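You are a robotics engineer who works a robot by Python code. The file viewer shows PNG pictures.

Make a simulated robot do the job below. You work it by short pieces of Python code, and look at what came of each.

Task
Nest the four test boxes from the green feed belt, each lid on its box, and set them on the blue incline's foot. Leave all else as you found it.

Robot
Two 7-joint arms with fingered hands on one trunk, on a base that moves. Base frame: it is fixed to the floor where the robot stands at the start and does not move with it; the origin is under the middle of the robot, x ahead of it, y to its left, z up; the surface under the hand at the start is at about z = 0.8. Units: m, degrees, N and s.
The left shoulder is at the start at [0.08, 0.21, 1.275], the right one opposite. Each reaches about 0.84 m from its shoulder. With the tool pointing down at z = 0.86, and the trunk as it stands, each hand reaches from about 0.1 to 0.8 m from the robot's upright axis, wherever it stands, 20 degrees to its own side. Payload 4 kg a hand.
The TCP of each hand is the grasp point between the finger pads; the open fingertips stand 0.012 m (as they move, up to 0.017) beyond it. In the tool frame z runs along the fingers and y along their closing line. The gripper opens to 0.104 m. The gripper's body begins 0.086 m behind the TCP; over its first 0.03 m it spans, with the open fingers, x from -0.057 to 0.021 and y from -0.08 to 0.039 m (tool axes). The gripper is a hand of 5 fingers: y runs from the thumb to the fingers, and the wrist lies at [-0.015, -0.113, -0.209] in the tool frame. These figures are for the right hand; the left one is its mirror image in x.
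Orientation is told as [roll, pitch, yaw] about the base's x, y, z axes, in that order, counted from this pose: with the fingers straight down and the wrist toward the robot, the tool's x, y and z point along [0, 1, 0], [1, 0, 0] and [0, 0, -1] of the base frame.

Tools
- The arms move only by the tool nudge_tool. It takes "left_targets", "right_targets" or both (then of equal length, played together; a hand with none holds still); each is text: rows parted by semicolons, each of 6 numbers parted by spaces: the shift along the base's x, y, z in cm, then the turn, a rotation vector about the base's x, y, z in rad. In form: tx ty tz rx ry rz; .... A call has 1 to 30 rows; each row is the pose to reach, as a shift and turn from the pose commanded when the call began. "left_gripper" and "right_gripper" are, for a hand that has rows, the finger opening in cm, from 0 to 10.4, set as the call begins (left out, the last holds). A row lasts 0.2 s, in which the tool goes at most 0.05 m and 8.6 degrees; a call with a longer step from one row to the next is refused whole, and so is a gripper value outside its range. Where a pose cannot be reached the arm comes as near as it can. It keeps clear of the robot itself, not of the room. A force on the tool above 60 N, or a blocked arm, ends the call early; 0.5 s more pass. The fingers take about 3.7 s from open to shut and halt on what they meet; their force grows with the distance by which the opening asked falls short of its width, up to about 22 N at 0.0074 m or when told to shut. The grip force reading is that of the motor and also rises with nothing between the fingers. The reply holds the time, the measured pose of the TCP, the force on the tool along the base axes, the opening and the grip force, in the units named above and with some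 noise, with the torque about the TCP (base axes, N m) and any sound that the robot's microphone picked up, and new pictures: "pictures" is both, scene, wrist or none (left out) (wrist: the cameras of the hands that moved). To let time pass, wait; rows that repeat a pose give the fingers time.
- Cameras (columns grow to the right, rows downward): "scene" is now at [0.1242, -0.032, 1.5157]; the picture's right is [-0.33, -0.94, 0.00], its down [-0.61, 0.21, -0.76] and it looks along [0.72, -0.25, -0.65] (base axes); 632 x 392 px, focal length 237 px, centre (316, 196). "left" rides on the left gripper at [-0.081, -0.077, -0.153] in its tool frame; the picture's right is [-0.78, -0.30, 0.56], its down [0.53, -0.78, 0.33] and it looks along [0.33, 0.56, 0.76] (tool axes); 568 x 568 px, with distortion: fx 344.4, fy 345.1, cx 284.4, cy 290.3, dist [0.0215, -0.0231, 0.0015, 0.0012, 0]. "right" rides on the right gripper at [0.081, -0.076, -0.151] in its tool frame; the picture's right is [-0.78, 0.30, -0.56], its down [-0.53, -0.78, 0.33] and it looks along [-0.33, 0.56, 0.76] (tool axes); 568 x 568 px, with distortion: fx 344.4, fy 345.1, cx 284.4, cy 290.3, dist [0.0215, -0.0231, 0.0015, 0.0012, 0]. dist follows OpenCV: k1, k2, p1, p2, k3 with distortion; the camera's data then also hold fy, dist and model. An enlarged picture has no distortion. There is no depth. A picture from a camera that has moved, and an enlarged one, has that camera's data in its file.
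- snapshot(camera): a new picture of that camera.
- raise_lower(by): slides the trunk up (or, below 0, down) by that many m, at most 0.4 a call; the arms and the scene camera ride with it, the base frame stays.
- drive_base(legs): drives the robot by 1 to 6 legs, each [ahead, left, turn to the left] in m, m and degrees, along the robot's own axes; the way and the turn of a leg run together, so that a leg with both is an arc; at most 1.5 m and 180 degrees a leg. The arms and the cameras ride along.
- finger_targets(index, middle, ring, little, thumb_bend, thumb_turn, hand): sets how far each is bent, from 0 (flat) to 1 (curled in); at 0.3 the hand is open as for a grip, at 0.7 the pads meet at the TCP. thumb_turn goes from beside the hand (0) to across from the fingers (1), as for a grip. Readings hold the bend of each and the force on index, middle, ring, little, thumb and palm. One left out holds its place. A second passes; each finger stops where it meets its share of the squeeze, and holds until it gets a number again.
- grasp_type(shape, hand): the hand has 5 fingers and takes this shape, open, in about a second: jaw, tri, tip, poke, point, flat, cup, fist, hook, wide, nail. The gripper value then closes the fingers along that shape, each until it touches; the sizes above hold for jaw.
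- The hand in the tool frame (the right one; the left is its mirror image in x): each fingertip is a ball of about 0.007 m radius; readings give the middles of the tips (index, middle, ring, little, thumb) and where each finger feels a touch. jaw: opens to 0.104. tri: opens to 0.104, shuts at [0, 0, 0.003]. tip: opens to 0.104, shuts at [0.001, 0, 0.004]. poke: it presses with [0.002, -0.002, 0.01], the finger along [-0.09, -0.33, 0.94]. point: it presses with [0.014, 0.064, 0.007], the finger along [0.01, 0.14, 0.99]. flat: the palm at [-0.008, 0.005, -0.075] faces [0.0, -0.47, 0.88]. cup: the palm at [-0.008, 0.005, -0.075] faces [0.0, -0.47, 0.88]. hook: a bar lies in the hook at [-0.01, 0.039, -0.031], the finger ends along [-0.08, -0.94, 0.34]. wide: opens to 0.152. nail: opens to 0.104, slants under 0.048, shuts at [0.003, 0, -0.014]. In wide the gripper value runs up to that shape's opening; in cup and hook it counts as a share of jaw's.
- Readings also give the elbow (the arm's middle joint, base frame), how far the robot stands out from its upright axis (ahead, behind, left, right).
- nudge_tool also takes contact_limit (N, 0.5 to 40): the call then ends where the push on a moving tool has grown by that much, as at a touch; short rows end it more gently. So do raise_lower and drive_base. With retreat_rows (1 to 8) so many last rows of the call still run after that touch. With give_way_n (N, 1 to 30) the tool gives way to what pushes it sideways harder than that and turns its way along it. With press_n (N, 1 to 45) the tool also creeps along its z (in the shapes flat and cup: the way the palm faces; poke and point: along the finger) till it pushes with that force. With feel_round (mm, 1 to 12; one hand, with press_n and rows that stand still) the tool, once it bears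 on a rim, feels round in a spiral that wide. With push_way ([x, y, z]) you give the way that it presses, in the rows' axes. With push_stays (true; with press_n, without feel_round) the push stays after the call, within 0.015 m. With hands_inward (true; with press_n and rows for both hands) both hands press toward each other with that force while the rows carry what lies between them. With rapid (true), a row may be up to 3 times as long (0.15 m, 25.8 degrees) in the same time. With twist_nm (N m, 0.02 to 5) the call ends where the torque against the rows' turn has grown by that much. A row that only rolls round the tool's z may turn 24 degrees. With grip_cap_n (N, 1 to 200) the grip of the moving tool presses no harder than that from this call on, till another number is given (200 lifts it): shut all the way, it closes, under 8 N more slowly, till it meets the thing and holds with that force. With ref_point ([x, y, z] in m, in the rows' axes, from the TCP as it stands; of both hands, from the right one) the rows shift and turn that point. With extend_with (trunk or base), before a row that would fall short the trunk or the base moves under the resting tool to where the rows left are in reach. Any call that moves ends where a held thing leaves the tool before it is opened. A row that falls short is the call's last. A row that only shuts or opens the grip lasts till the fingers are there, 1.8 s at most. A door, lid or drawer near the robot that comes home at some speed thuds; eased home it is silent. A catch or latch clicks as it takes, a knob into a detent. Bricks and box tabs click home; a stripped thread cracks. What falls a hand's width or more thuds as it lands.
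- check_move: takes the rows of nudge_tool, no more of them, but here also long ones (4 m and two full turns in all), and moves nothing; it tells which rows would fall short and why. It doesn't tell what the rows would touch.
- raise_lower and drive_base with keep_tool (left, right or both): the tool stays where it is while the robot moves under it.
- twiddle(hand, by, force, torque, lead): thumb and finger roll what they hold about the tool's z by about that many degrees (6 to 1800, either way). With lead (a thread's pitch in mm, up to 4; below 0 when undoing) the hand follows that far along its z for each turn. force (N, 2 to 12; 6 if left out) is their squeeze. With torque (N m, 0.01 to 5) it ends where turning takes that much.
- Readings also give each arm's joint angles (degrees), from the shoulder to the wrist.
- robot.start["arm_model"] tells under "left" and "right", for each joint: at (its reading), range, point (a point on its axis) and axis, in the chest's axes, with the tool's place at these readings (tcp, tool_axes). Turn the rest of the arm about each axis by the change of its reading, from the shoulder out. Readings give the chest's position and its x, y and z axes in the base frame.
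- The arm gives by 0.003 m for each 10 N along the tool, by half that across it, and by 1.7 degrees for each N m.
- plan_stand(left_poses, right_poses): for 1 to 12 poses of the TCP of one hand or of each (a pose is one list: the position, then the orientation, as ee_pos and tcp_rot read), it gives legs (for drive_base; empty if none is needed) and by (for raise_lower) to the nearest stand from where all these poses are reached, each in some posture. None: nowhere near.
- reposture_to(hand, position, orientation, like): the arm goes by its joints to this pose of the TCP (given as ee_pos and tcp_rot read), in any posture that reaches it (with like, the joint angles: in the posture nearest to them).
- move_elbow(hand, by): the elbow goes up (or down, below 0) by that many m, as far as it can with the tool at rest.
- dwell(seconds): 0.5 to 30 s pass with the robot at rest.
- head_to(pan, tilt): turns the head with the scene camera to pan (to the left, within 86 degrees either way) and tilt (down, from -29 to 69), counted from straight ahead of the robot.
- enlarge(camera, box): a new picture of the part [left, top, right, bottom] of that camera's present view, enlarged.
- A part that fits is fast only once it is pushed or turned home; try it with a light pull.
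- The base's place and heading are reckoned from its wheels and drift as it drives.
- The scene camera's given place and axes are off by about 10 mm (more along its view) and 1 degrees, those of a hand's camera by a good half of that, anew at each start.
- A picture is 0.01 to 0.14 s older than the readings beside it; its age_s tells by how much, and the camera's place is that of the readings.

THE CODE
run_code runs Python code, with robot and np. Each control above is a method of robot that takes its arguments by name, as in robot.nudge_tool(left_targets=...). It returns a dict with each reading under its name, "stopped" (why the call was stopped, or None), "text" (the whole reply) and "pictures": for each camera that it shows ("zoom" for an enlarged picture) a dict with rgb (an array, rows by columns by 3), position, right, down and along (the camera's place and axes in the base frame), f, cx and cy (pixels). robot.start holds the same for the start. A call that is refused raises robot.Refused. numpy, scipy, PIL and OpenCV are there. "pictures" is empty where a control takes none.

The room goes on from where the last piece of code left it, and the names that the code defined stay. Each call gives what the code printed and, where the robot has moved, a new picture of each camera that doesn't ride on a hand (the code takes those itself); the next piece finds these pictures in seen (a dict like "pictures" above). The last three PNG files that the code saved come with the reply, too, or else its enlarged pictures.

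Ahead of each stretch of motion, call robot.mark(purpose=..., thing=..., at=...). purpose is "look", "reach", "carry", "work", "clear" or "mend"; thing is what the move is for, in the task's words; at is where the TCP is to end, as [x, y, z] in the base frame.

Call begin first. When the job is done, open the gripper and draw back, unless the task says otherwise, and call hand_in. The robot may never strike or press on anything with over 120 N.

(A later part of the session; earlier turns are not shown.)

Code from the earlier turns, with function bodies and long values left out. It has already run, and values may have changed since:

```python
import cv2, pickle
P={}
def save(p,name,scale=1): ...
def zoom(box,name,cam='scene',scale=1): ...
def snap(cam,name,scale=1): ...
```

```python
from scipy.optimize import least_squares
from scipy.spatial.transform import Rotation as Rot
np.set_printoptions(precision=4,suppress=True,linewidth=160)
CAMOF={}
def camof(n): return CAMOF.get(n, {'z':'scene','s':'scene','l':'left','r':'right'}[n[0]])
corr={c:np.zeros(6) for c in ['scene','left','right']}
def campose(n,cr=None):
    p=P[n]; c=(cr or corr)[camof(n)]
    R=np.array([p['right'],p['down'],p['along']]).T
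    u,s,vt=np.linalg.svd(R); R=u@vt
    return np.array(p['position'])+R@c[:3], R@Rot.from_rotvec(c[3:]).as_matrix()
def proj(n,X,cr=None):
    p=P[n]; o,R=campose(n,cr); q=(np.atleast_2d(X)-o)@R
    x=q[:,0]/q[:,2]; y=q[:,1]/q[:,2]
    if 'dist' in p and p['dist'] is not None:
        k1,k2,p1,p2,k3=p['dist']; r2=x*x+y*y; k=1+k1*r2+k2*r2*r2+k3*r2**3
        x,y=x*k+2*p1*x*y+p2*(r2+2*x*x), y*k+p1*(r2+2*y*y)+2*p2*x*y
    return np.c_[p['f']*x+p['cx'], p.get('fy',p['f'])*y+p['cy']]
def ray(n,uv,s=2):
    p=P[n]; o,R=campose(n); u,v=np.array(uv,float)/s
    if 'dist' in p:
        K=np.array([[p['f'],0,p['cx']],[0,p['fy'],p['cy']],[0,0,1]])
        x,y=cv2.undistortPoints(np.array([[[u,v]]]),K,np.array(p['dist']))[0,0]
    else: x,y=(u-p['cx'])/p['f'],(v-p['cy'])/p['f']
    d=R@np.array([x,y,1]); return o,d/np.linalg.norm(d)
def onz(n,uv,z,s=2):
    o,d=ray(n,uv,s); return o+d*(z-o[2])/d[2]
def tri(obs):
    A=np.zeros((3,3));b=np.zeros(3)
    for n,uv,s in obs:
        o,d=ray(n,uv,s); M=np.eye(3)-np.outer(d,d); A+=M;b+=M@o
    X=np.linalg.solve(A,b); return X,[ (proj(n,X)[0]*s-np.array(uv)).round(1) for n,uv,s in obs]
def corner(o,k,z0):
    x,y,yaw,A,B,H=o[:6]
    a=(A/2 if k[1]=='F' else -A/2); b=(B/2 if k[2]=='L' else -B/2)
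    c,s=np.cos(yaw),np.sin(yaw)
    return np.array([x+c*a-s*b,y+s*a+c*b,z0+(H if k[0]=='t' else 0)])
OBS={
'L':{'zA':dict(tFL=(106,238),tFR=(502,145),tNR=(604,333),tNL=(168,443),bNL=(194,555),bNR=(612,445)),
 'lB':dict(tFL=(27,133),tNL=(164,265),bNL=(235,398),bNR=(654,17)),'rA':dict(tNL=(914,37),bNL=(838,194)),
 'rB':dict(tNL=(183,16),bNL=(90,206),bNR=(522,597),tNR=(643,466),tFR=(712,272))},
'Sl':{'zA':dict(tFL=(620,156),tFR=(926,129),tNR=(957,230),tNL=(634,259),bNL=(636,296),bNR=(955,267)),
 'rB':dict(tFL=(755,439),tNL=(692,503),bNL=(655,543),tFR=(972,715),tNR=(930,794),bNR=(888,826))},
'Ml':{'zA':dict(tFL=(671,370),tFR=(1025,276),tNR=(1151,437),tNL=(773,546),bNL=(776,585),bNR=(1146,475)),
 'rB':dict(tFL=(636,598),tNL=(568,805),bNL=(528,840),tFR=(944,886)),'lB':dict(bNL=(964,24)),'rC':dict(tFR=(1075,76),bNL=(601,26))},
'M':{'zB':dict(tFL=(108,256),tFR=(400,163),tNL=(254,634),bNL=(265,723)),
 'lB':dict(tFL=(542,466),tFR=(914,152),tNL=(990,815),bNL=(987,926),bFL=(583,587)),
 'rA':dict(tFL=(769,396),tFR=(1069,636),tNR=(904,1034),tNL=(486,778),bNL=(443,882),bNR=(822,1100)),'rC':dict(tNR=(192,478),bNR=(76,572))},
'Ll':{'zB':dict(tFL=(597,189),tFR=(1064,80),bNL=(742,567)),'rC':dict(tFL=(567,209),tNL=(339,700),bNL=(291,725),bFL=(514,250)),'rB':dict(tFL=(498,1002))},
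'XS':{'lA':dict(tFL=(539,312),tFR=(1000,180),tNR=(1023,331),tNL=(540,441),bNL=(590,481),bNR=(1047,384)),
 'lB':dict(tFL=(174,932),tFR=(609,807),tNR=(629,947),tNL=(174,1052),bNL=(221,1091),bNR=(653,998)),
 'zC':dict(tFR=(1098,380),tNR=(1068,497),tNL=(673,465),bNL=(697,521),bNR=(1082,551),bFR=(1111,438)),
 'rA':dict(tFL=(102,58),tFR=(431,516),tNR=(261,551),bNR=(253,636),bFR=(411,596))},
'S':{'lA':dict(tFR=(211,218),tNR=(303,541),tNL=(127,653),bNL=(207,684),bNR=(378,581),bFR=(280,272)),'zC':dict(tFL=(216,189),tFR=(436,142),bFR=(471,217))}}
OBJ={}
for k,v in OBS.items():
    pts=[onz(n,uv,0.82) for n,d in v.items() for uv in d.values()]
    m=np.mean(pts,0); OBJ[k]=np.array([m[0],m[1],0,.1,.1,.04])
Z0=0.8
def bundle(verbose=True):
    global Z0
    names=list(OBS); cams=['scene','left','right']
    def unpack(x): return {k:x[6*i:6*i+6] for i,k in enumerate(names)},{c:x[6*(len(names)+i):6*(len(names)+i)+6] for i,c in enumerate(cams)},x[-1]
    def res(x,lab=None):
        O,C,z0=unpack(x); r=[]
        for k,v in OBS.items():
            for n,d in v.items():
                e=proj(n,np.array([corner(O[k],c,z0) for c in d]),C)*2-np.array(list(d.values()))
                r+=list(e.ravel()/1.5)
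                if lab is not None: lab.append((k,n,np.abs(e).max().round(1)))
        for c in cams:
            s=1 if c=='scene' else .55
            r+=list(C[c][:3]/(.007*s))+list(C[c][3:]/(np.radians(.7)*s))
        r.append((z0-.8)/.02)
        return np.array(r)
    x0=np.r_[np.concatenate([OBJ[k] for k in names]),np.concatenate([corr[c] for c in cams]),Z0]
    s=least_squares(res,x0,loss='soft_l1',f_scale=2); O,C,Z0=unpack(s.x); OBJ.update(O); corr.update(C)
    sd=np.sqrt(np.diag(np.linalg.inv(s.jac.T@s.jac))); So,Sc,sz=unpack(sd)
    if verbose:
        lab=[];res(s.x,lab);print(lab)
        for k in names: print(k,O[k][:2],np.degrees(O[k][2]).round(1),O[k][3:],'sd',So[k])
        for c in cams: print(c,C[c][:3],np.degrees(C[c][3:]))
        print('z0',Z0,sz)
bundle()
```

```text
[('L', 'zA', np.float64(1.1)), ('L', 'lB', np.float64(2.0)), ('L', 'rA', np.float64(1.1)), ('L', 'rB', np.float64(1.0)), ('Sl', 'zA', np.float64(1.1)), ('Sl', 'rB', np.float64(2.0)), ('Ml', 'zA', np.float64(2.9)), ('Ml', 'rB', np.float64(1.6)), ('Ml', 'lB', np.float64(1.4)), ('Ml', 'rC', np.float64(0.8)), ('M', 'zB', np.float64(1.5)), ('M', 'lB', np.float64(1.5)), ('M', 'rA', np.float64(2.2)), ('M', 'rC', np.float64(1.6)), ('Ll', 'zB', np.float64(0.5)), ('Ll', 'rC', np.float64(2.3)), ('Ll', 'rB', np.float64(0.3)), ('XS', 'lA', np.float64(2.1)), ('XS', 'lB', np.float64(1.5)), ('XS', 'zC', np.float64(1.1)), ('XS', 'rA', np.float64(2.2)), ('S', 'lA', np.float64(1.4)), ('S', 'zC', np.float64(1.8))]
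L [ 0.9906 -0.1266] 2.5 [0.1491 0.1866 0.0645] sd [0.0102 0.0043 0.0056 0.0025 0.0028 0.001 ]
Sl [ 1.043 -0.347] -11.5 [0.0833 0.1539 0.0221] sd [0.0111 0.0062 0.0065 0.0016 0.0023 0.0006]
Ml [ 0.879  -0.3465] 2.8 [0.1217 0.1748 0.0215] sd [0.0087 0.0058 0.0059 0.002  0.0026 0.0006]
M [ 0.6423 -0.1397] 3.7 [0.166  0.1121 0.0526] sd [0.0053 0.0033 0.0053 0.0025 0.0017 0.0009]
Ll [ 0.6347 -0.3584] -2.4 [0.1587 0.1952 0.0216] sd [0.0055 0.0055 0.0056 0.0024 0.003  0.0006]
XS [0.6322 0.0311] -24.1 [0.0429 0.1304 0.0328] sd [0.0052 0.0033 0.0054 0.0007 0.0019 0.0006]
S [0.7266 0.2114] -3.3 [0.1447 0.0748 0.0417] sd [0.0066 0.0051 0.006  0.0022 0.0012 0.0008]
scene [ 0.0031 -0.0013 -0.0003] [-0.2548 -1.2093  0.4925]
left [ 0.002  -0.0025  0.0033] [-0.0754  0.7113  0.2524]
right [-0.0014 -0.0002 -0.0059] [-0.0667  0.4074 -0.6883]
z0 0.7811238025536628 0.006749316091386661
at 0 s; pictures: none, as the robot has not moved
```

```python
for uv in [(290,487),(930,373),(1000,362),(1264,605)]: print('belt',uv,onz('zD',uv,Z0))
for uv in [(960,342),(780,168)]: print('incl foot',uv,onz('zD',uv,Z0),onz('zD',uv,Z0+.02))
for uv in [(445,650),(990,490),(975,470),(1040,418)]: print('edge',uv,onz('s0',uv,Z0))
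for uv in [(905,735),(895,715),(885,680),(1065,290),(1165,315),(990,265),(812,295),(835,610)]: print('floor',uv,onz('s0',uv,0))
zoom([380,100,632,256],'zE',scale=2)
zoom([0,190,260,351],'zF',scale=2)
zoom([380,0,568,300],'rD',cam='right',scale=2)
```

```text
belt (290, 487) [ 1.1259 -0.2429  0.7811]
belt (930, 373) [ 1.0961 -0.8388  0.7811]
belt (1000, 362) [ 1.0903 -0.9092  0.7811]
belt (1264, 605) [ 0.7319 -0.8878  0.7811]
incl foot (960, 342) [ 1.1335 -0.8956  0.7811] [ 1.106  -0.8722  0.8011]
incl foot (780, 168) [ 1.5312 -0.9256  0.7811] [ 1.4929 -0.9014  0.8011]
edge (445, 650) [0.4837 0.1498 0.7811]
edge (990, 490) [ 0.4444 -0.8402  0.7811]
edge (975, 470) [ 0.4911 -0.8542  0.7811]
edge (1040, 418) [ 0.5574 -1.1075  0.7811]
floor (905, 735) [ 0.2475 -0.8058  0.    ]
floor (895, 715) [ 0.2927 -0.8132  0.    ]
floor (885, 680) [ 0.3714 -0.8474  0.    ]
floor (1065, 290) [ 1.8258 -3.4697  0.    ]
floor (1165, 315) [ 1.4144 -3.7135  0.    ]
floor (990, 265) [ 2.2563 -3.3362  0.    ]
floor (812, 295) [ 2.3267 -1.9509  0.    ]
floor (835, 610) [ 0.5858 -0.838   0.    ]
at 0 s; pictures: zE.png, zF.png, rD.png
```

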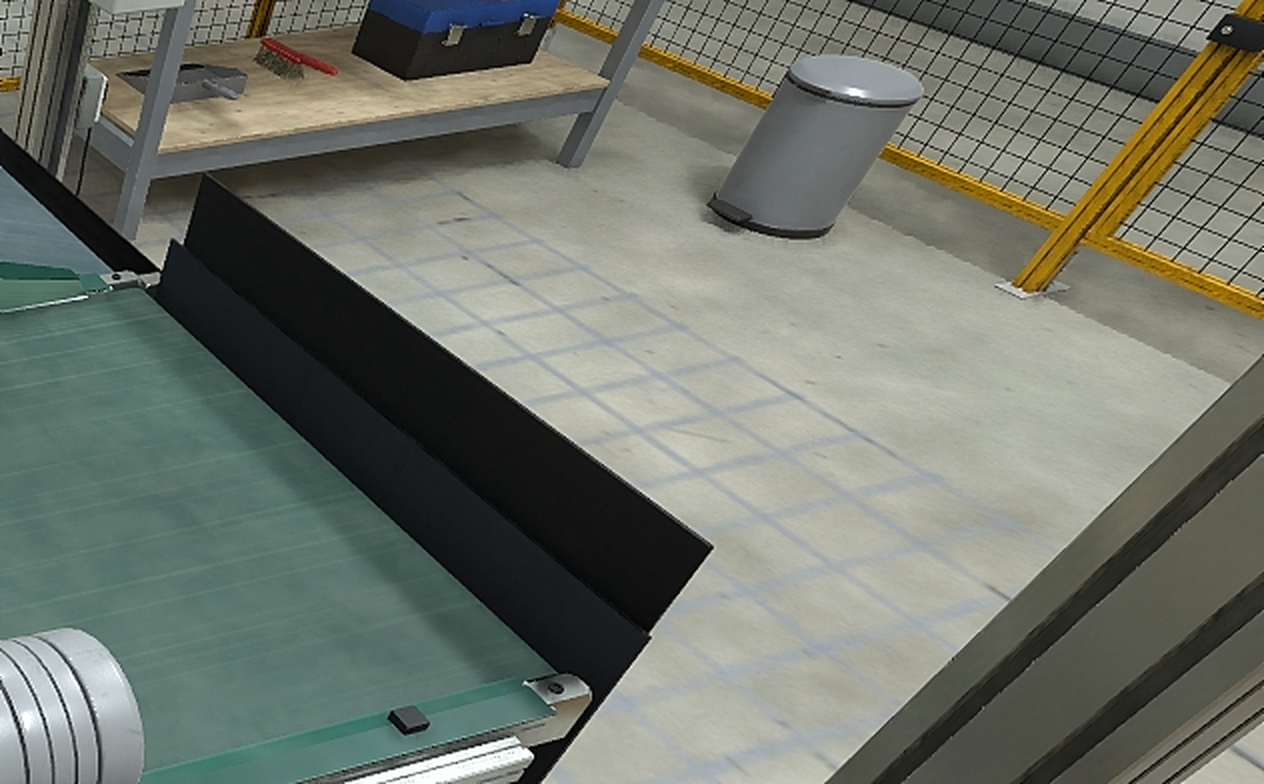

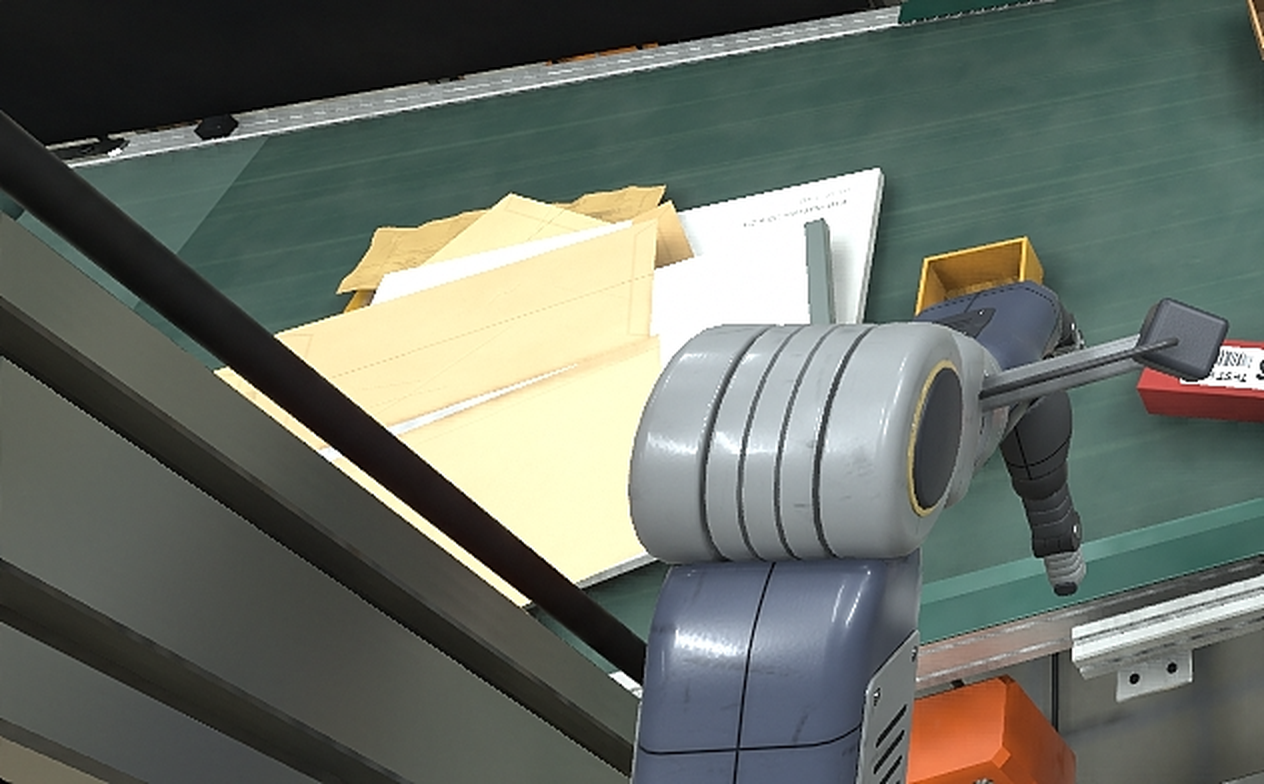

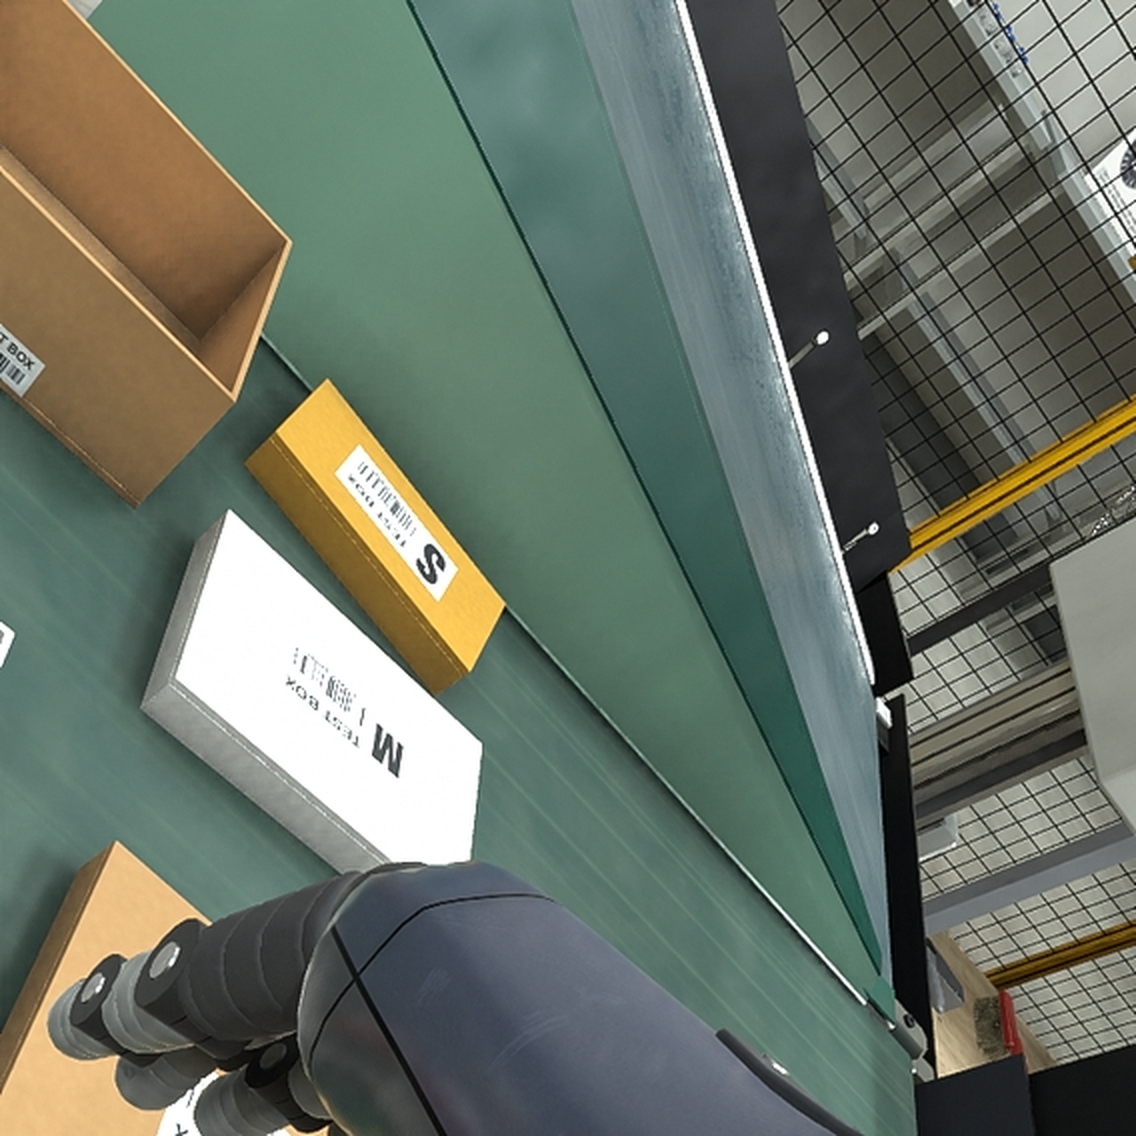

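```python
print(tri([('zD',(522,90),2),('rD',(823,338),2)]))
print(tri([('zD',(662,113),2),('rD',(874,528),2)]))
print(tri([('zD',(968,347),2),('rD',(909,1021),2)]))
print(tri([('zD',(931,374),2),('rD',(866,1003),2)]))
print(tri([('zD',(790,159),2),('rD',(885,713),2)]))
print(tri([('zD',(760,156),2),('rD',(873,683),2)]))
robot.mark(purpose='look',thing='room for the base beside the green feed belt',at=[0.4606,-0.2159,0.947])
r=robot.head_to(pan=10,tilt=62); print(r['text'])
save(r['pictures']['scene'],'s1',2)
```

```text
(array([ 1.6108, -0.64  ,  0.883 ]), [array([0.3, 0. ]), array([-0.2, -0.4])])
(array([ 1.6018, -0.8068,  0.836 ]), [array([-0.1, -0. ]), array([0.1, 0.1])])
(array([ 1.1168, -0.8919,  0.7857]), [array([0.1, 0.1]), array([-0. , -0.2])])
(array([ 1.0895, -0.8345,  0.785 ]), [array([-0.2, -0.1]), array([0. , 0.4])])
(array([ 1.5909, -0.9765,  0.7587]), [array([0.9, 0.3]), array([-0.3, -1.1])])
(array([ 1.5937, -0.9393,  0.7665]), [array([2.5, 0.7]), array([-0.9, -3.1])])
clock: 1.3
left_ee_pos: [0.481, 0.0997, 0.9934]
left_tcp_rot: [0.0, 0.2, -0.1]
left_ft_force: [0.1, 0.9, -0.4]
left_wrist_torque: [0.03, 0.01, 0.01]
left_finger_gap: 0.1037
left_finger_force: 0.0
left_shape: jaw
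left_bend: [0.3, 0.3, 0.3, 0.3, 0.3, 0.97]
left_finger forces: [0.0, 0.0, 0.0, 0.0, 0.0, 0.0]
left_fingertips: [[-0.0061, 0.058, 0.0034], [0.0114, 0.0593, 0.0047], [0.0277, 0.0598, -0.0004], [0.0435, 0.0571, -0.0191], [0.0003, -0.0586, 0.0021]]
left_joint angles: [-12.0, 21.8, -7.5, 110.3, -9.1, -96.7, 16.0]
left_elbow: [0.1698, 0.1934, 0.9857]
right_ee_pos: [0.4607, -0.2158, 0.9474]
right_tcp_rot: [0.0, 0.1, 0.1]
right_ft_force: [0.3, 0.7, 0.4]
right_wrist_torque: [0.0, 0.02, 0.0]
right_finger_gap: 0.1036
right_finger_force: 0.1
right_shape: jaw
right_bend: [0.3, 0.3, 0.3, 0.3, 0.3, 0.97]
right_finger forces: [0.0, 0.0, 0.0, 0.1, 0.0, 0.0]
right_fingertips: [[0.006, 0.0584, 0.0035], [-0.0107, 0.0585, 0.004], [-0.0281, 0.0589, 0.0003], [-0.0423, 0.0566, -0.0195], [0.0004, -0.0599, 0.0022]]
right_joint angles: [2.3, 9.1, 2.2, 114.4, 2.4, -86.6, -3.9]
right_elbow: [0.1108, -0.2133, 0.9737]
trunk travel left (down, up): [-0.65, 0.19]
robot x, y, heading: [0.0009, 0.0003, -0.1]
stands out: [0.558, 0.27, 0.286, 0.278]
chest position: [0.0025, -0.0014, 1.2746]
chest axes: [[1.0, 0.0, -0.002], [0.0, 1.0, 0.0003], [0.002, -0.0003, 1.0]]
head pan, tilt: [9.9, 62.0]
at 1 s; pictures: scene, s1.png
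```

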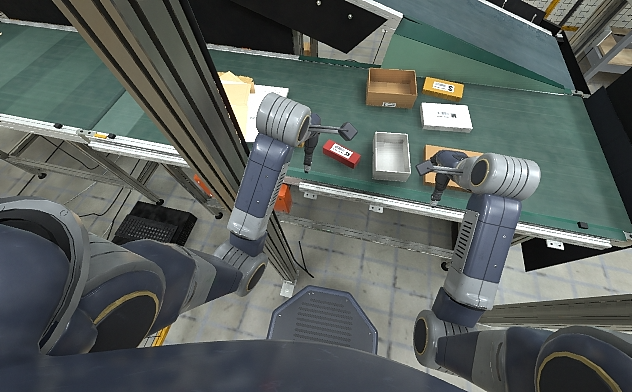

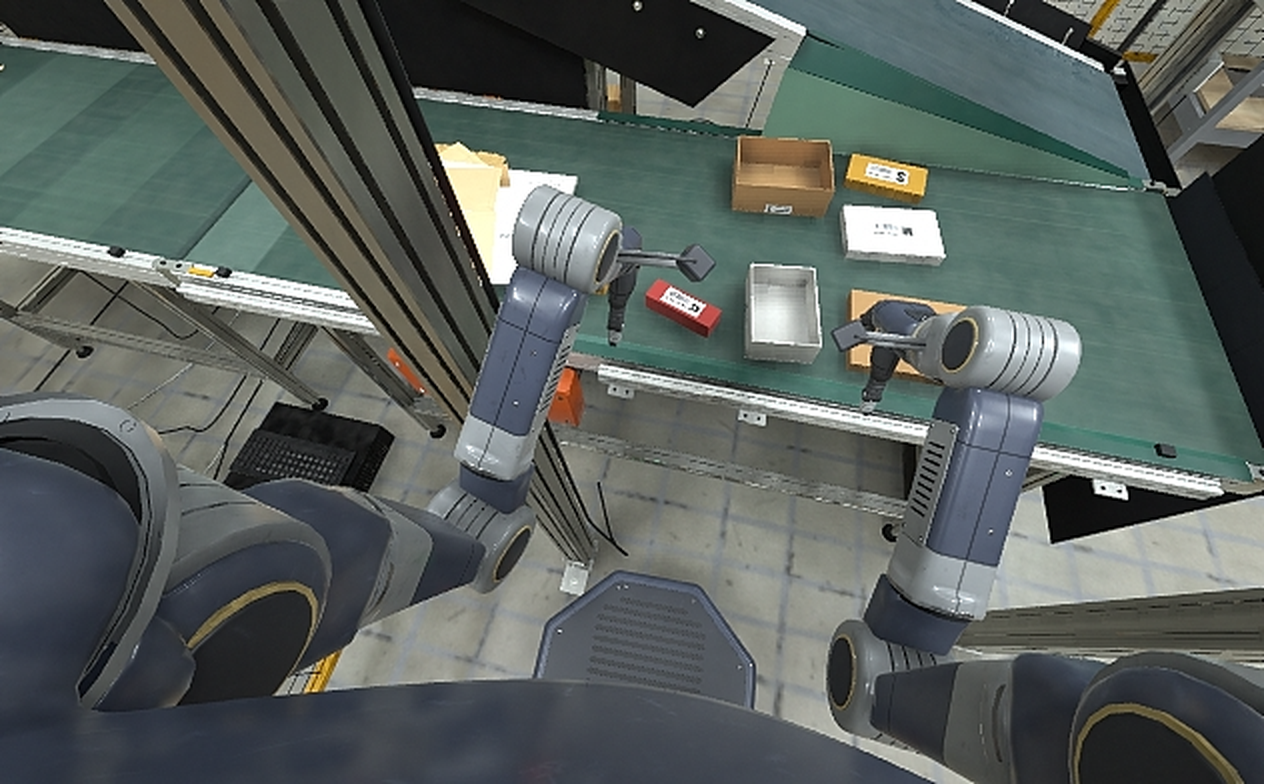

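```python
print({k:v for k,v in P['s1'].items() if k!='rgb'})
for uv in [(588,562),(565,560),(597,548),(572,592),(890,535),(438,432)]: print('floor',uv,onz('s1',uv,0))
for z in [.15,.25,.35]:
  print(z,'base',[onz('s1',uv,z)[:2] for uv in [(615,571),(697,584),(545,622),(756,665)]])
  print(z,'rail',[onz('s1',uv,z)[:2] for uv in [(570,442),(900,512)]],[onz('s0',uv,z)[:2] for uv in [(400,750),(750,655)]],[onz('r0',uv,z,1.5)[:2] for uv in [(0,478),(330,690)]])
print('bracket',tri([('s1',(620,390),2),('l0',(593,620),1.5),('s0',(473,656),2)]))
print('bracket2',tri([('s1',(751,416),2),('r0',(103,506),1.5),('s0',(621,616),2)]))
for z in [0.4,.8,1.0,1.2,1.4]:
    print(z,[ (proj('s1',[x,y,z])[0]*2).round() for x,y in [(.33,.23),(.33,.32),(.42,.23)]])
for name,pose in [('Sl',[1.04,-.347,.80,0,0,-11]),('incl',[1.25,-.72,.87,0,-30,0]),('incl',[1.25,-.72,.87,0,-60,0])]:
    print(name,robot.plan_stand(right_poses=[pose])['text'])
zoom([250,180,500,335],'zG',scale=2)
```

```text
{'position': array([0.1034, 0.0119, 1.4835]), 'right': array([ 0.1725, -0.985 , -0.0006]), 'down': array([-0.8703, -0.1521, -0.4684]), 'along': array([ 0.4613,  0.0813, -0.8835]), 'f': 236.9, 'cx': 316.0, 'cy': 196.0, 'age_s': 0.032}
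floor (588, 562) [0.2803 0.2086 0.    ]
floor (565, 560) [0.274  0.2778 0.    ]
floor (597, 548) [0.3242 0.1904 0.    ]
floor (572, 592) [0.1913 0.2365 0.    ]
floor (890, 535) [ 0.5126 -0.6745  0.    ]
floor (438, 432) [ 0.6054  0.8076 -0.    ]
0.15 base [array([0.2527, 0.1126]), array([ 0.2581, -0.105 ]), array([0.1019, 0.2649]), array([ 0.1003, -0.2664])]
0.15 rail [array([0.5902, 0.3171]), array([ 0.5399, -0.6369])] [array([0.5938, 0.4174]), array([ 0.5121, -0.47  ])] [array([0.5666, 0.057 ]), array([ 0.4931, -0.5631])]
0.25 base [array([0.2416, 0.1049]), array([ 0.2466, -0.0965]), array([0.1021, 0.2458]), array([ 0.1006, -0.2458])]
0.25 rail [array([0.5538, 0.294 ]), array([ 0.5073, -0.5885])] [array([0.5594, 0.3843]), array([ 0.4837, -0.4382])] [array([0.5472, 0.0371]), array([ 0.4814, -0.518 ])]
0.35 base [array([0.2305, 0.0971]), array([ 0.2352, -0.0879]), array([0.1024, 0.2266]), array([ 0.101 , -0.2251])]
0.35 rail [array([0.5175, 0.2709]), array([ 0.4747, -0.5401])] [array([0.525 , 0.3512]), array([ 0.4553, -0.4064])] [array([0.5278, 0.0171]), array([ 0.4697, -0.4728])]
bracket (array([0.4722, 0.113 , 0.7638]), [array([-0.5,  1.2]), array([-1.7,  1.1]), array([ 1.1, -2.1])])
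bracket2 (array([ 0.4589, -0.1124,  0.7619]), [array([0.1, 2.3]), array([-1.7, -1.2]), array([-0.4, -2.4])])
0.4 [array([565., 512.]), array([527., 506.]), array([574., 475.])]
0.8 [array([527., 450.]), array([471., 441.]), array([542., 399.])]
1.0 [array([489., 389.]), array([417., 378.]), array([511., 326.])]
1.2 [array([416., 271.]), array([312., 257.]), array([455., 193.])]
1.4 [array([213., -58.]), array([ 30., -68.]), array([ 315., -137.])]
Sl legs: [[0.225, -0.3, 0.0], [0.0, 0.0, 60.0]]
by: -0.2
incl legs: None
by: None
incl legs: None
by: None
at 1 s; pictures: scene, zG.png
```

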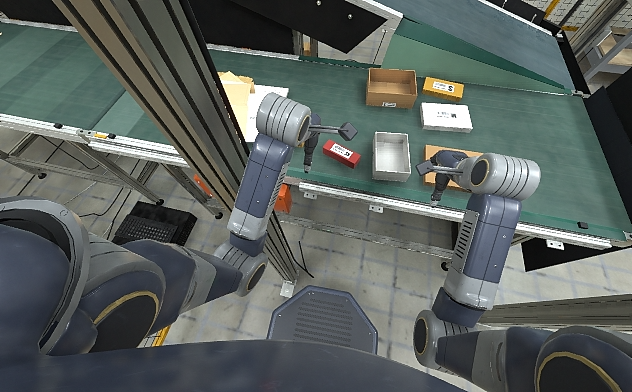

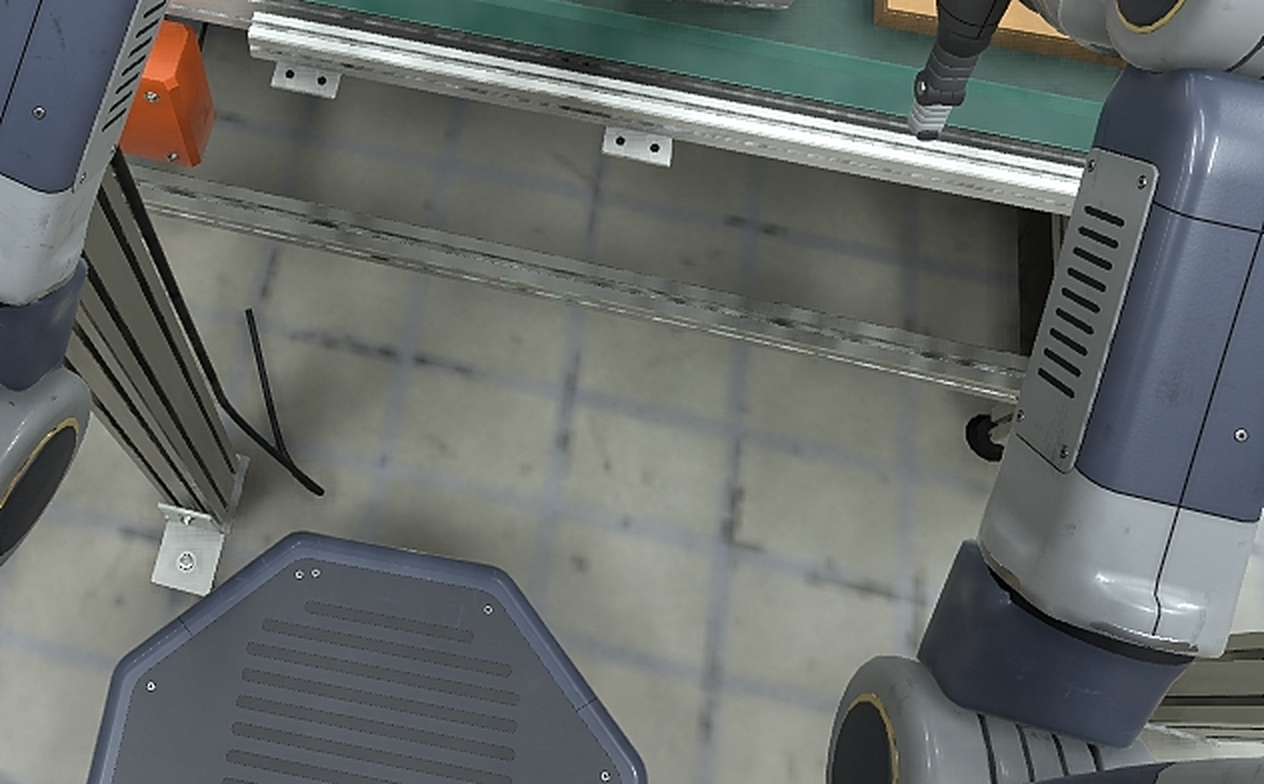

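```python
zoom([368,368,568,568],'lC',cam='left',scale=2)
zoom([0,280,288,568],'rE',cam='right',scale=2)
zoom([260,215,460,339],'zH',scale=2)
for uv in [(105,0),(190,0),(350,0),(378,0),(375,330),(497,300)]:
    o,d=ray('s1',uv); print(uv,np.degrees(np.arctan2(d[1],d[0])).round(1))
for uv in [(0,428),(0,450),(0,470),(0,720),(250,645)]:
    o,d=ray('s0',uv); print(uv,np.degrees(np.arctan2(d[1],d[0])).round(1))
```

```text
(105, 0) 53.2
(190, 0) 48.3
(350, 0) 36.9
(378, 0) 34.6
(375, 330) 54.1
(497, 300) 35.5
(0, 428) 43.7
(0, 450) 44.7
(0, 470) 45.7
(0, 720) 58.6
(250, 645) 45.0
at 1 s; pictures: lC.png, rE.png, zH.png
```

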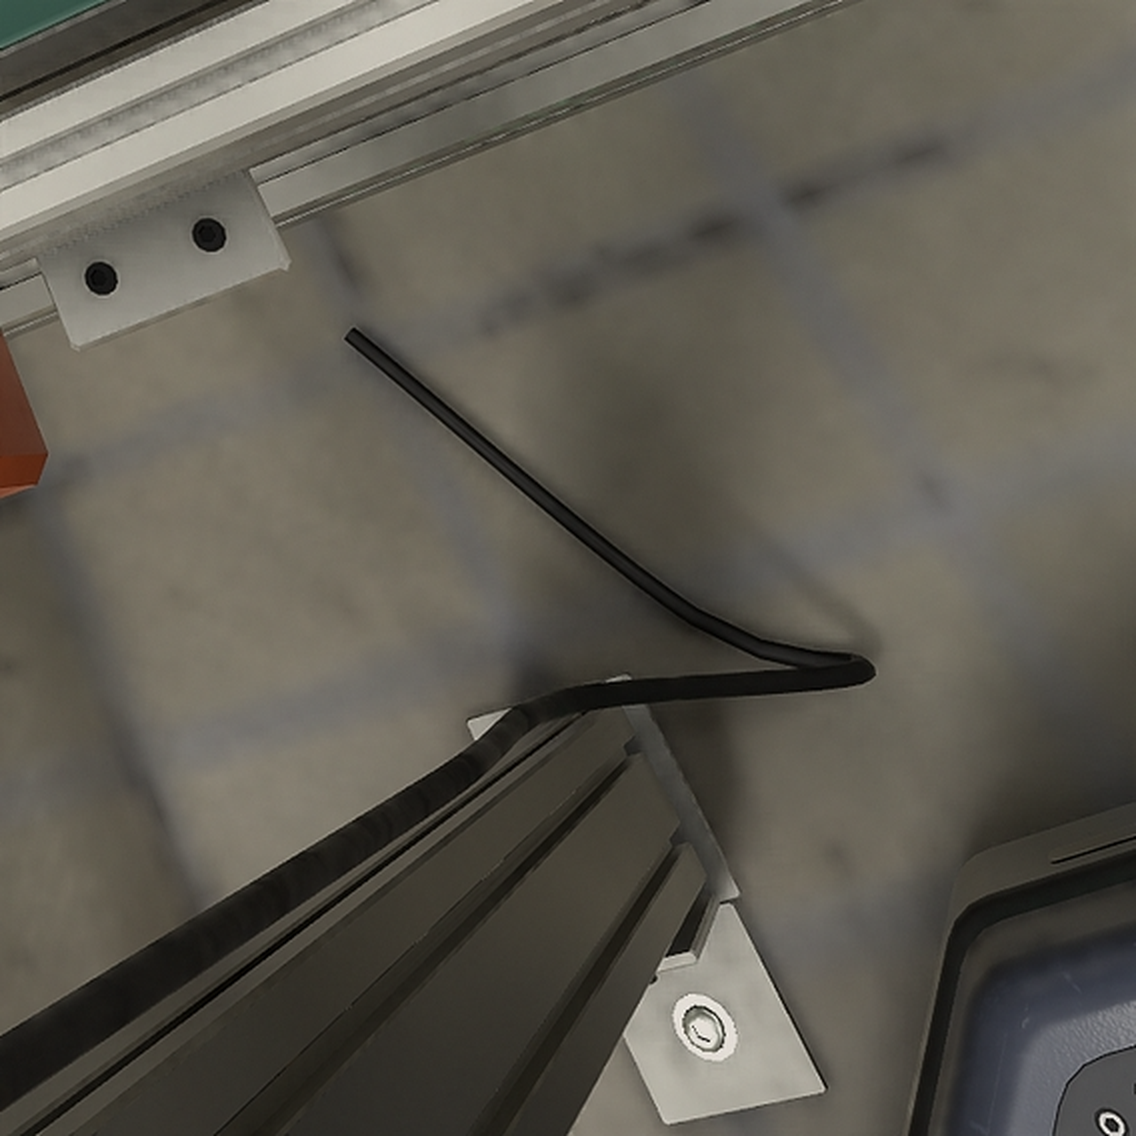

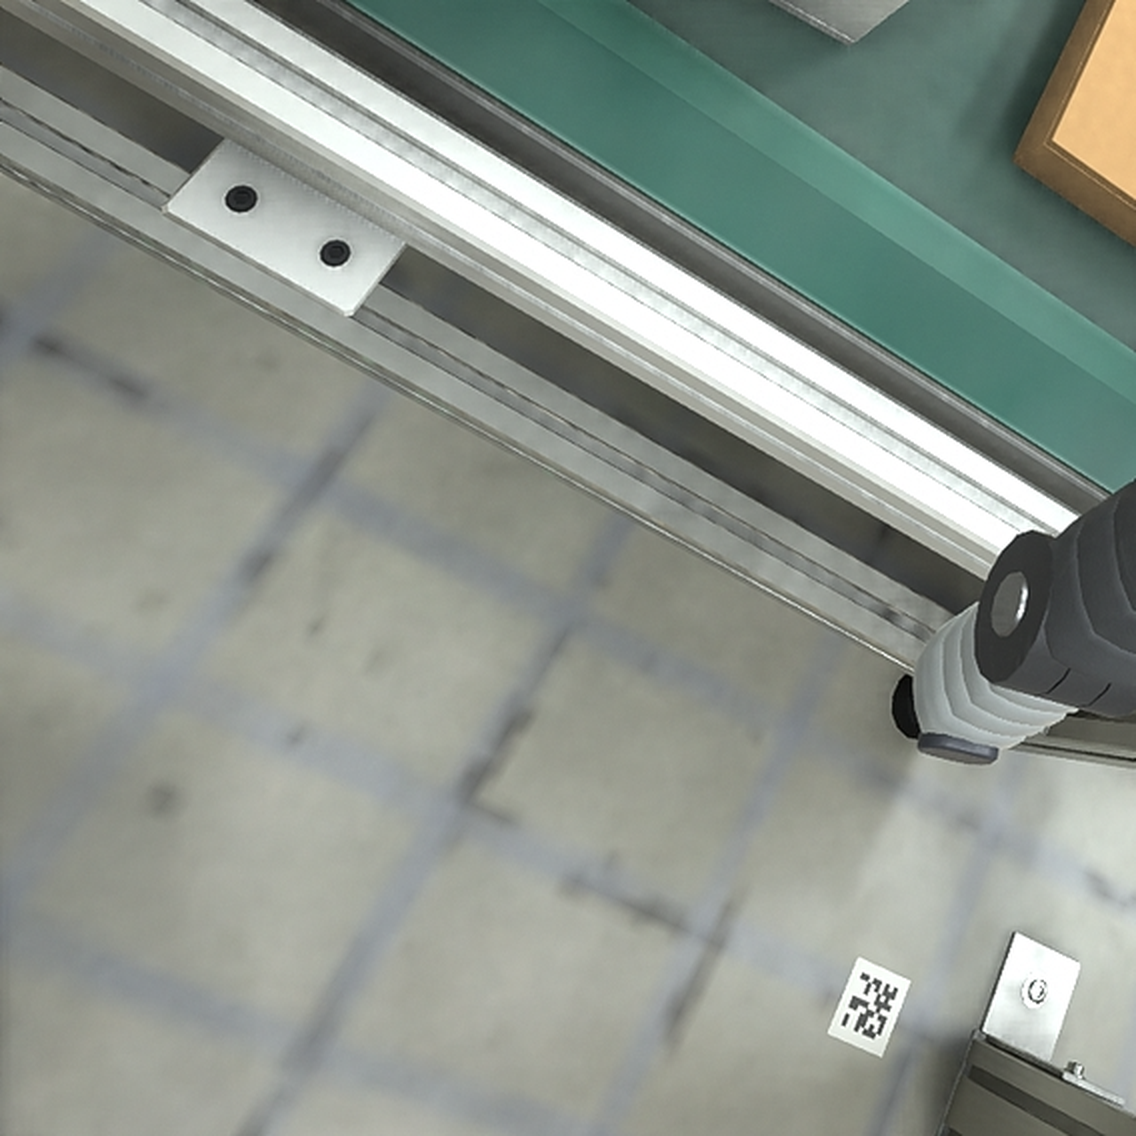

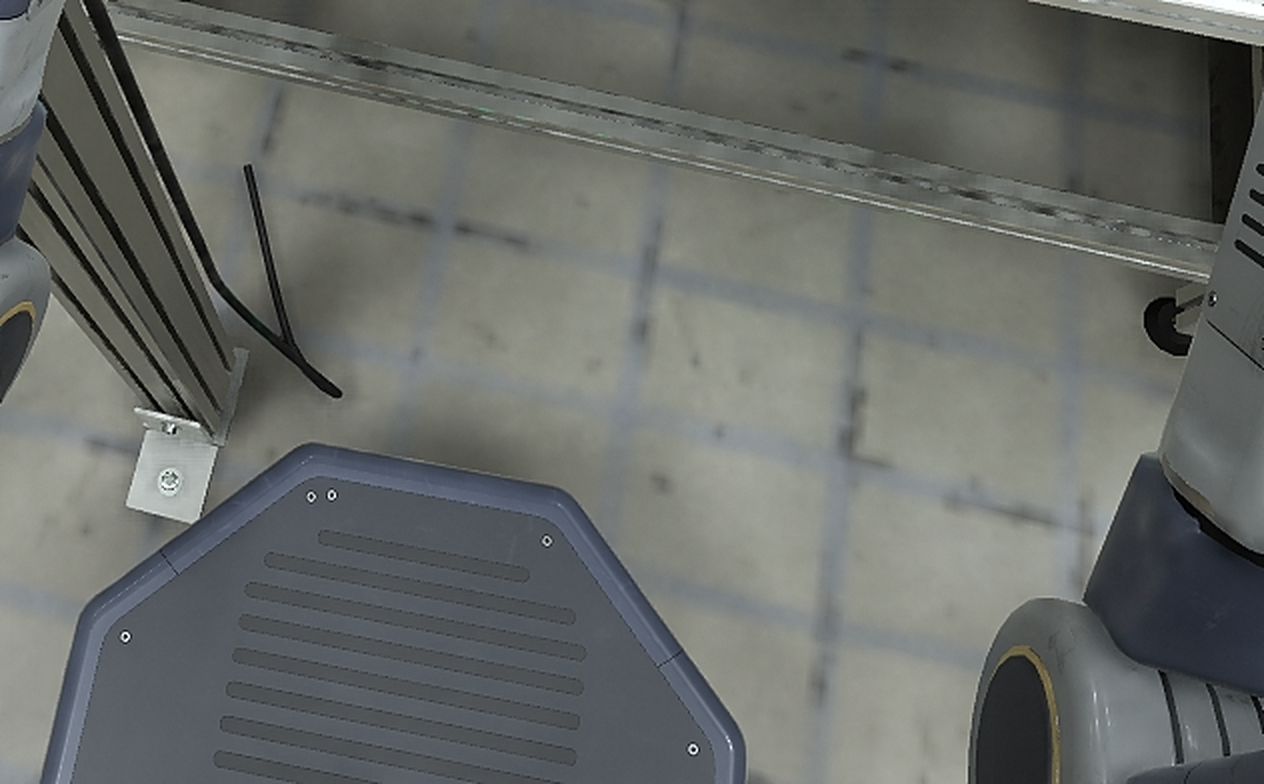

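```python
print('base screw',tri([('zH',(311,497),2),('lC',(1111,1123),2)]))
print('plate bolt',tri([('zH',(170,481),2),('lC',(704,1027),2)]))
print('plate corner',tri([('zH',(126,507),2),('lC',(666,1124),2)]))
print('cable end',tri([('zH',(248,166),2),('lC',(350,333),2)]))
print('cable bend',tri([('zH',(341,396),2),('lC',(874,671),2)]))
for uv in [(706,885),(622,712),(737,895),(468,720)]: print('post',onz('lC',uv,0.01))
for uv in [(975,1035),(940,1130),(1015,933),(1079,963),(1120,1105)]: print('post R',onz('rE',uv,0.01))
def plane(n,a,b):
    o,d1=ray(n,a);o,d2=ray(n,b);N=np.cross(d1,d2);N/=np.linalg.norm(N);return N,N@o
def line_at_y(p1,p2,y): return np.linalg.solve(np.array([p1[0],p2[0],[0,1,0]]),[p1[1],p2[1],y])
print('rail near bottom',line_at_y(plane('zH',(125,50),(1205,284)),plane('rE',(0,175),(910,676)),-.25))
print('rail far top',line_at_y(plane('zH',(200,4),(1215,226)),plane('rE',(0,64),(950,612)),-.25))
AM=robot.start['arm_model']
def fk(h,q):
    m=AM[h]; T=np.eye(4); pts=[]
    for i in range(7):
        p=np.array(m['point'][i]); a=np.array(m['axis'][i]); a/=np.linalg.norm(a)
        pts.append(T[:3,:3]@p+T[:3,3])
        R=Rot.from_rotvec(a*np.radians(q[i]-m['at'][i])).as_matrix()
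        A=np.eye(4);A[:3,:3]=R;A[:3,3]=p-R@p;T=T@A
    return np.array(pts),T[:3,:3]@m['tcp']+T[:3,3],T[:3,:3]@np.array(m['tool_axes']).T
for e in [2,15,25,40,147]:
    q=list(AM['right']['at']);q[3]=e;pts,_,_=fk('right',q);print(e,np.linalg.norm(pts[5]-pts[1]))
print(robot.check_move(right_targets='28 0 -15 0 0 0')['text'])
```

```text
base screw (array([0.2083, 0.0915, 0.23  ]), [array([-0.7, -0.2]), array([ 1.9, -0.4])])
plate bolt (array([ 0.219 ,  0.2392, -0.0113]), [array([0.1, 0. ]), array([-0.2,  0. ])])
plate corner (array([ 0.1904,  0.2757, -0.0178]), [array([-0.1, -0. ]), array([ 0.2, -0. ])])
cable end (array([ 0.5245,  0.2286, -0.002 ]), [array([-0.1, -0. ]), array([ 0.1, -0. ])])
cable bend (array([0.319 , 0.0948, 0.0039]), [array([-0.3, -0.1]), array([ 0.8, -0.2])])
post [0.2678 0.2043 0.01  ]
post [0.3359 0.1994 0.01  ]
post [0.2613 0.1946 0.01  ]
post [0.3531 0.2651 0.01  ]
post R [ 0.3268 -0.8098  0.01  ]
post R [ 0.266  -0.8049  0.01  ]
post R [ 0.3976 -0.8176  0.01  ]
post R [ 0.3947 -0.8846  0.01  ]
post R [ 0.316  -0.9592  0.01  ]
rail near bottom [ 0.5278 -0.25    0.1862]
rail far top [ 0.5669 -0.25    0.2301]
2 0.5991591565657195
15 0.5895914437170062
25 0.5770637140982756
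40 0.5500764481237045
147 0.13201243040683686
right hand would fall short: row 1 (row 1: joint 4 at its end (1 is at the shoulder); short by 0.009 m and 0.0 degrees; the last pose is in reach with the trunk moved by -0.05 m; with extend_with the robot looks for a place from which the rows are in reach)
right fingertips at the last pose, as now bent (base frame): [[0.798, -0.209, 0.795], [0.799, -0.226, 0.794], [0.799, -0.243, 0.798], [0.797, -0.258, 0.817], [0.681, -0.215, 0.796]]
at 1 s; pictures: scene
```

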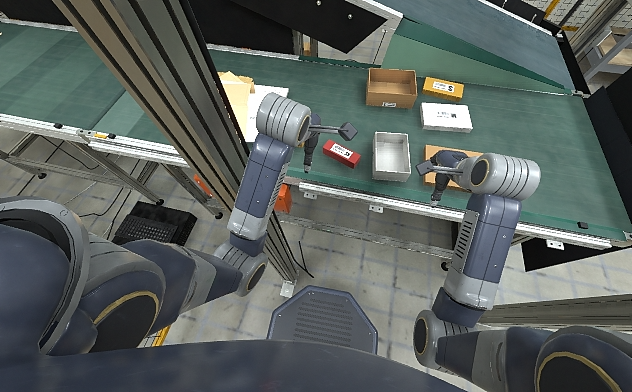

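```python
def leg(p0,p1):
    th=np.radians(p1[2]-p0[2]); h=np.radians(p0[2])+th/2
    d=np.array(p1[:2])-np.array(p0[:2]); k=1 if abs(th)<1e-6 else (th/2)/np.sin(th/2)
    return [round(float(k*(np.cos(h)*d[0]+np.sin(h)*d[1])),4),round(float(k*(-np.sin(h)*d[0]+np.cos(h)*d[1])),4),round(float(np.degrees(th)),2)]
LAST={}
def show(r,hs=('left',),extra=()):
    LAST.update({k:v for k,v in r.items() if k!='pictures'})
    print('t',r['clock'],'stopped',r['stopped'],'base',r['robot x, y, heading'],'chest',r['chest position'])
    for h in hs:
        print(h,{k[len(h)+1:]:(np.array(v).tolist() if not isinstance(v,str) else v) for k,v in r.items() if k.startswith(h)})
    for k,v in r.items():
        if k not in robot.start and not k.startswith(('left','right')): print(k,v)
legs=[leg([0,0,0],[0.03,-0.14,-12]),leg([0.03,-0.14,-12],[0.213,-0.245,-35])]
print(legs)
robot.mark(purpose='reach',thing='test box M',at=[0.665,-0.435,0.993])
r=robot.drive_base(legs=legs); show(r,('left','right'))
r=robot.head_to(pan=38,tilt=48); show(r,())
save(r['pictures']['scene'],'s2',2)
```

```text
[[0.0446, -0.1363, -12.0], [0.2111, -0.0235, -23.0]]
t 4.7 stopped None base [0.2037, -0.2427, -35.9] chest [0.2056, -0.2443, 1.2746]
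left {'ee_pos': [0.6522, -0.4448, 0.9941], 'tcp_rot': [-0.1, 0.0, -36.1], 'ft_force': [0.5, 0.1, 0.7], 'wrist_torque': [0.04, -0.02, 0.0], 'finger_gap': 0.1037, 'finger_force': 0.1, 'shape': 'jaw', 'bend': [0.3, 0.3, 0.3, 0.3, 0.3, 0.97], 'finger forces': [0.0, 0.0, 0.1, 0.0, 0.0, 0.1], 'fingertips': [[-0.0061, 0.058, 0.0034], [0.0114, 0.0593, 0.0047], [0.0277, 0.0598, -0.0004], [0.0435, 0.0571, -0.0191], [0.0003, -0.0586, 0.0021]], 'joint angles': [-12.1, 21.7, -7.5, 110.4, -9.1, -96.7, 16.0], 'elbow': [0.4564, -0.1878, 0.9919]}
right {'ee_pos': [0.4504, -0.6893, 0.948], 'tcp_rot': [0.0, 0.0, -36.0], 'ft_force': [0.7, 0.0, 0.2], 'wrist_torque': [0.01, 0.01, 0.02], 'finger_gap': 0.1036, 'finger_force': 0.0, 'shape': 'jaw', 'bend': [0.3, 0.3, 0.3, 0.3, 0.3, 0.97], 'finger forces': [0.0, 0.0, 0.0, 0.1, 0.1, 0.1], 'fingertips': [[0.006, 0.0584, 0.0035], [-0.0107, 0.0585, 0.004], [-0.0281, 0.0589, 0.0003], [-0.0423, 0.0566, -0.0195], [0.0004, -0.0599, 0.0022]], 'joint angles': [2.3, 9.0, 2.2, 114.5, 2.5, -86.6, -4.0], 'elbow': [0.1677, -0.4757, 0.976]}
t 6.0 stopped None base [0.2036, -0.2427, -35.9] chest [0.2055, -0.2442, 1.2746]
at 6 s; pictures: scene, s2.png
```

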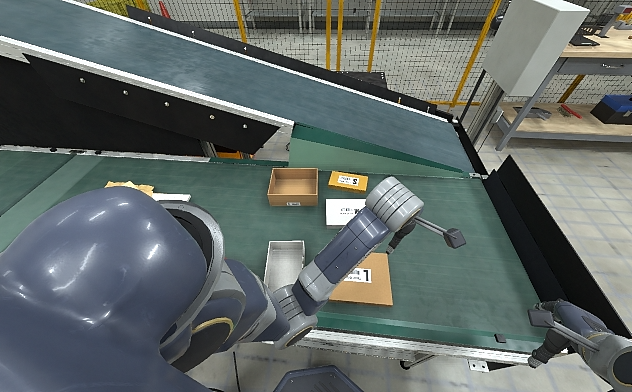

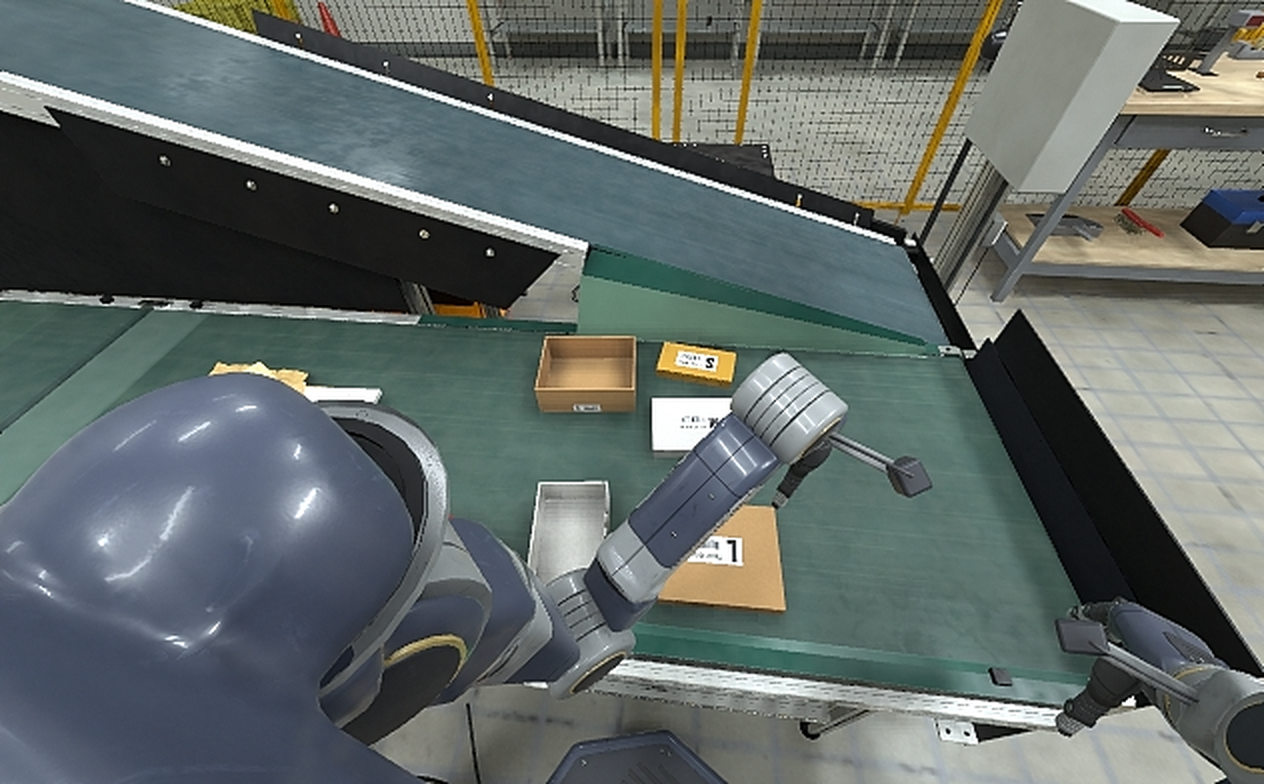

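```python
STANCE={n:0 for n in P}; STANCE['s2']=1; CUR=1
_save=save
def save(p,name,scale=1):
    STANCE[name]=CUR; _save(p,name,scale)
zoom([262,150,382,225],'zI',scale=2)
zoom([255,228,405,321],'zJ',scale=2)
snap('left','l1',2);
```

```text
at 6 s; pictures: zI.png, zJ.png, l1.png
```

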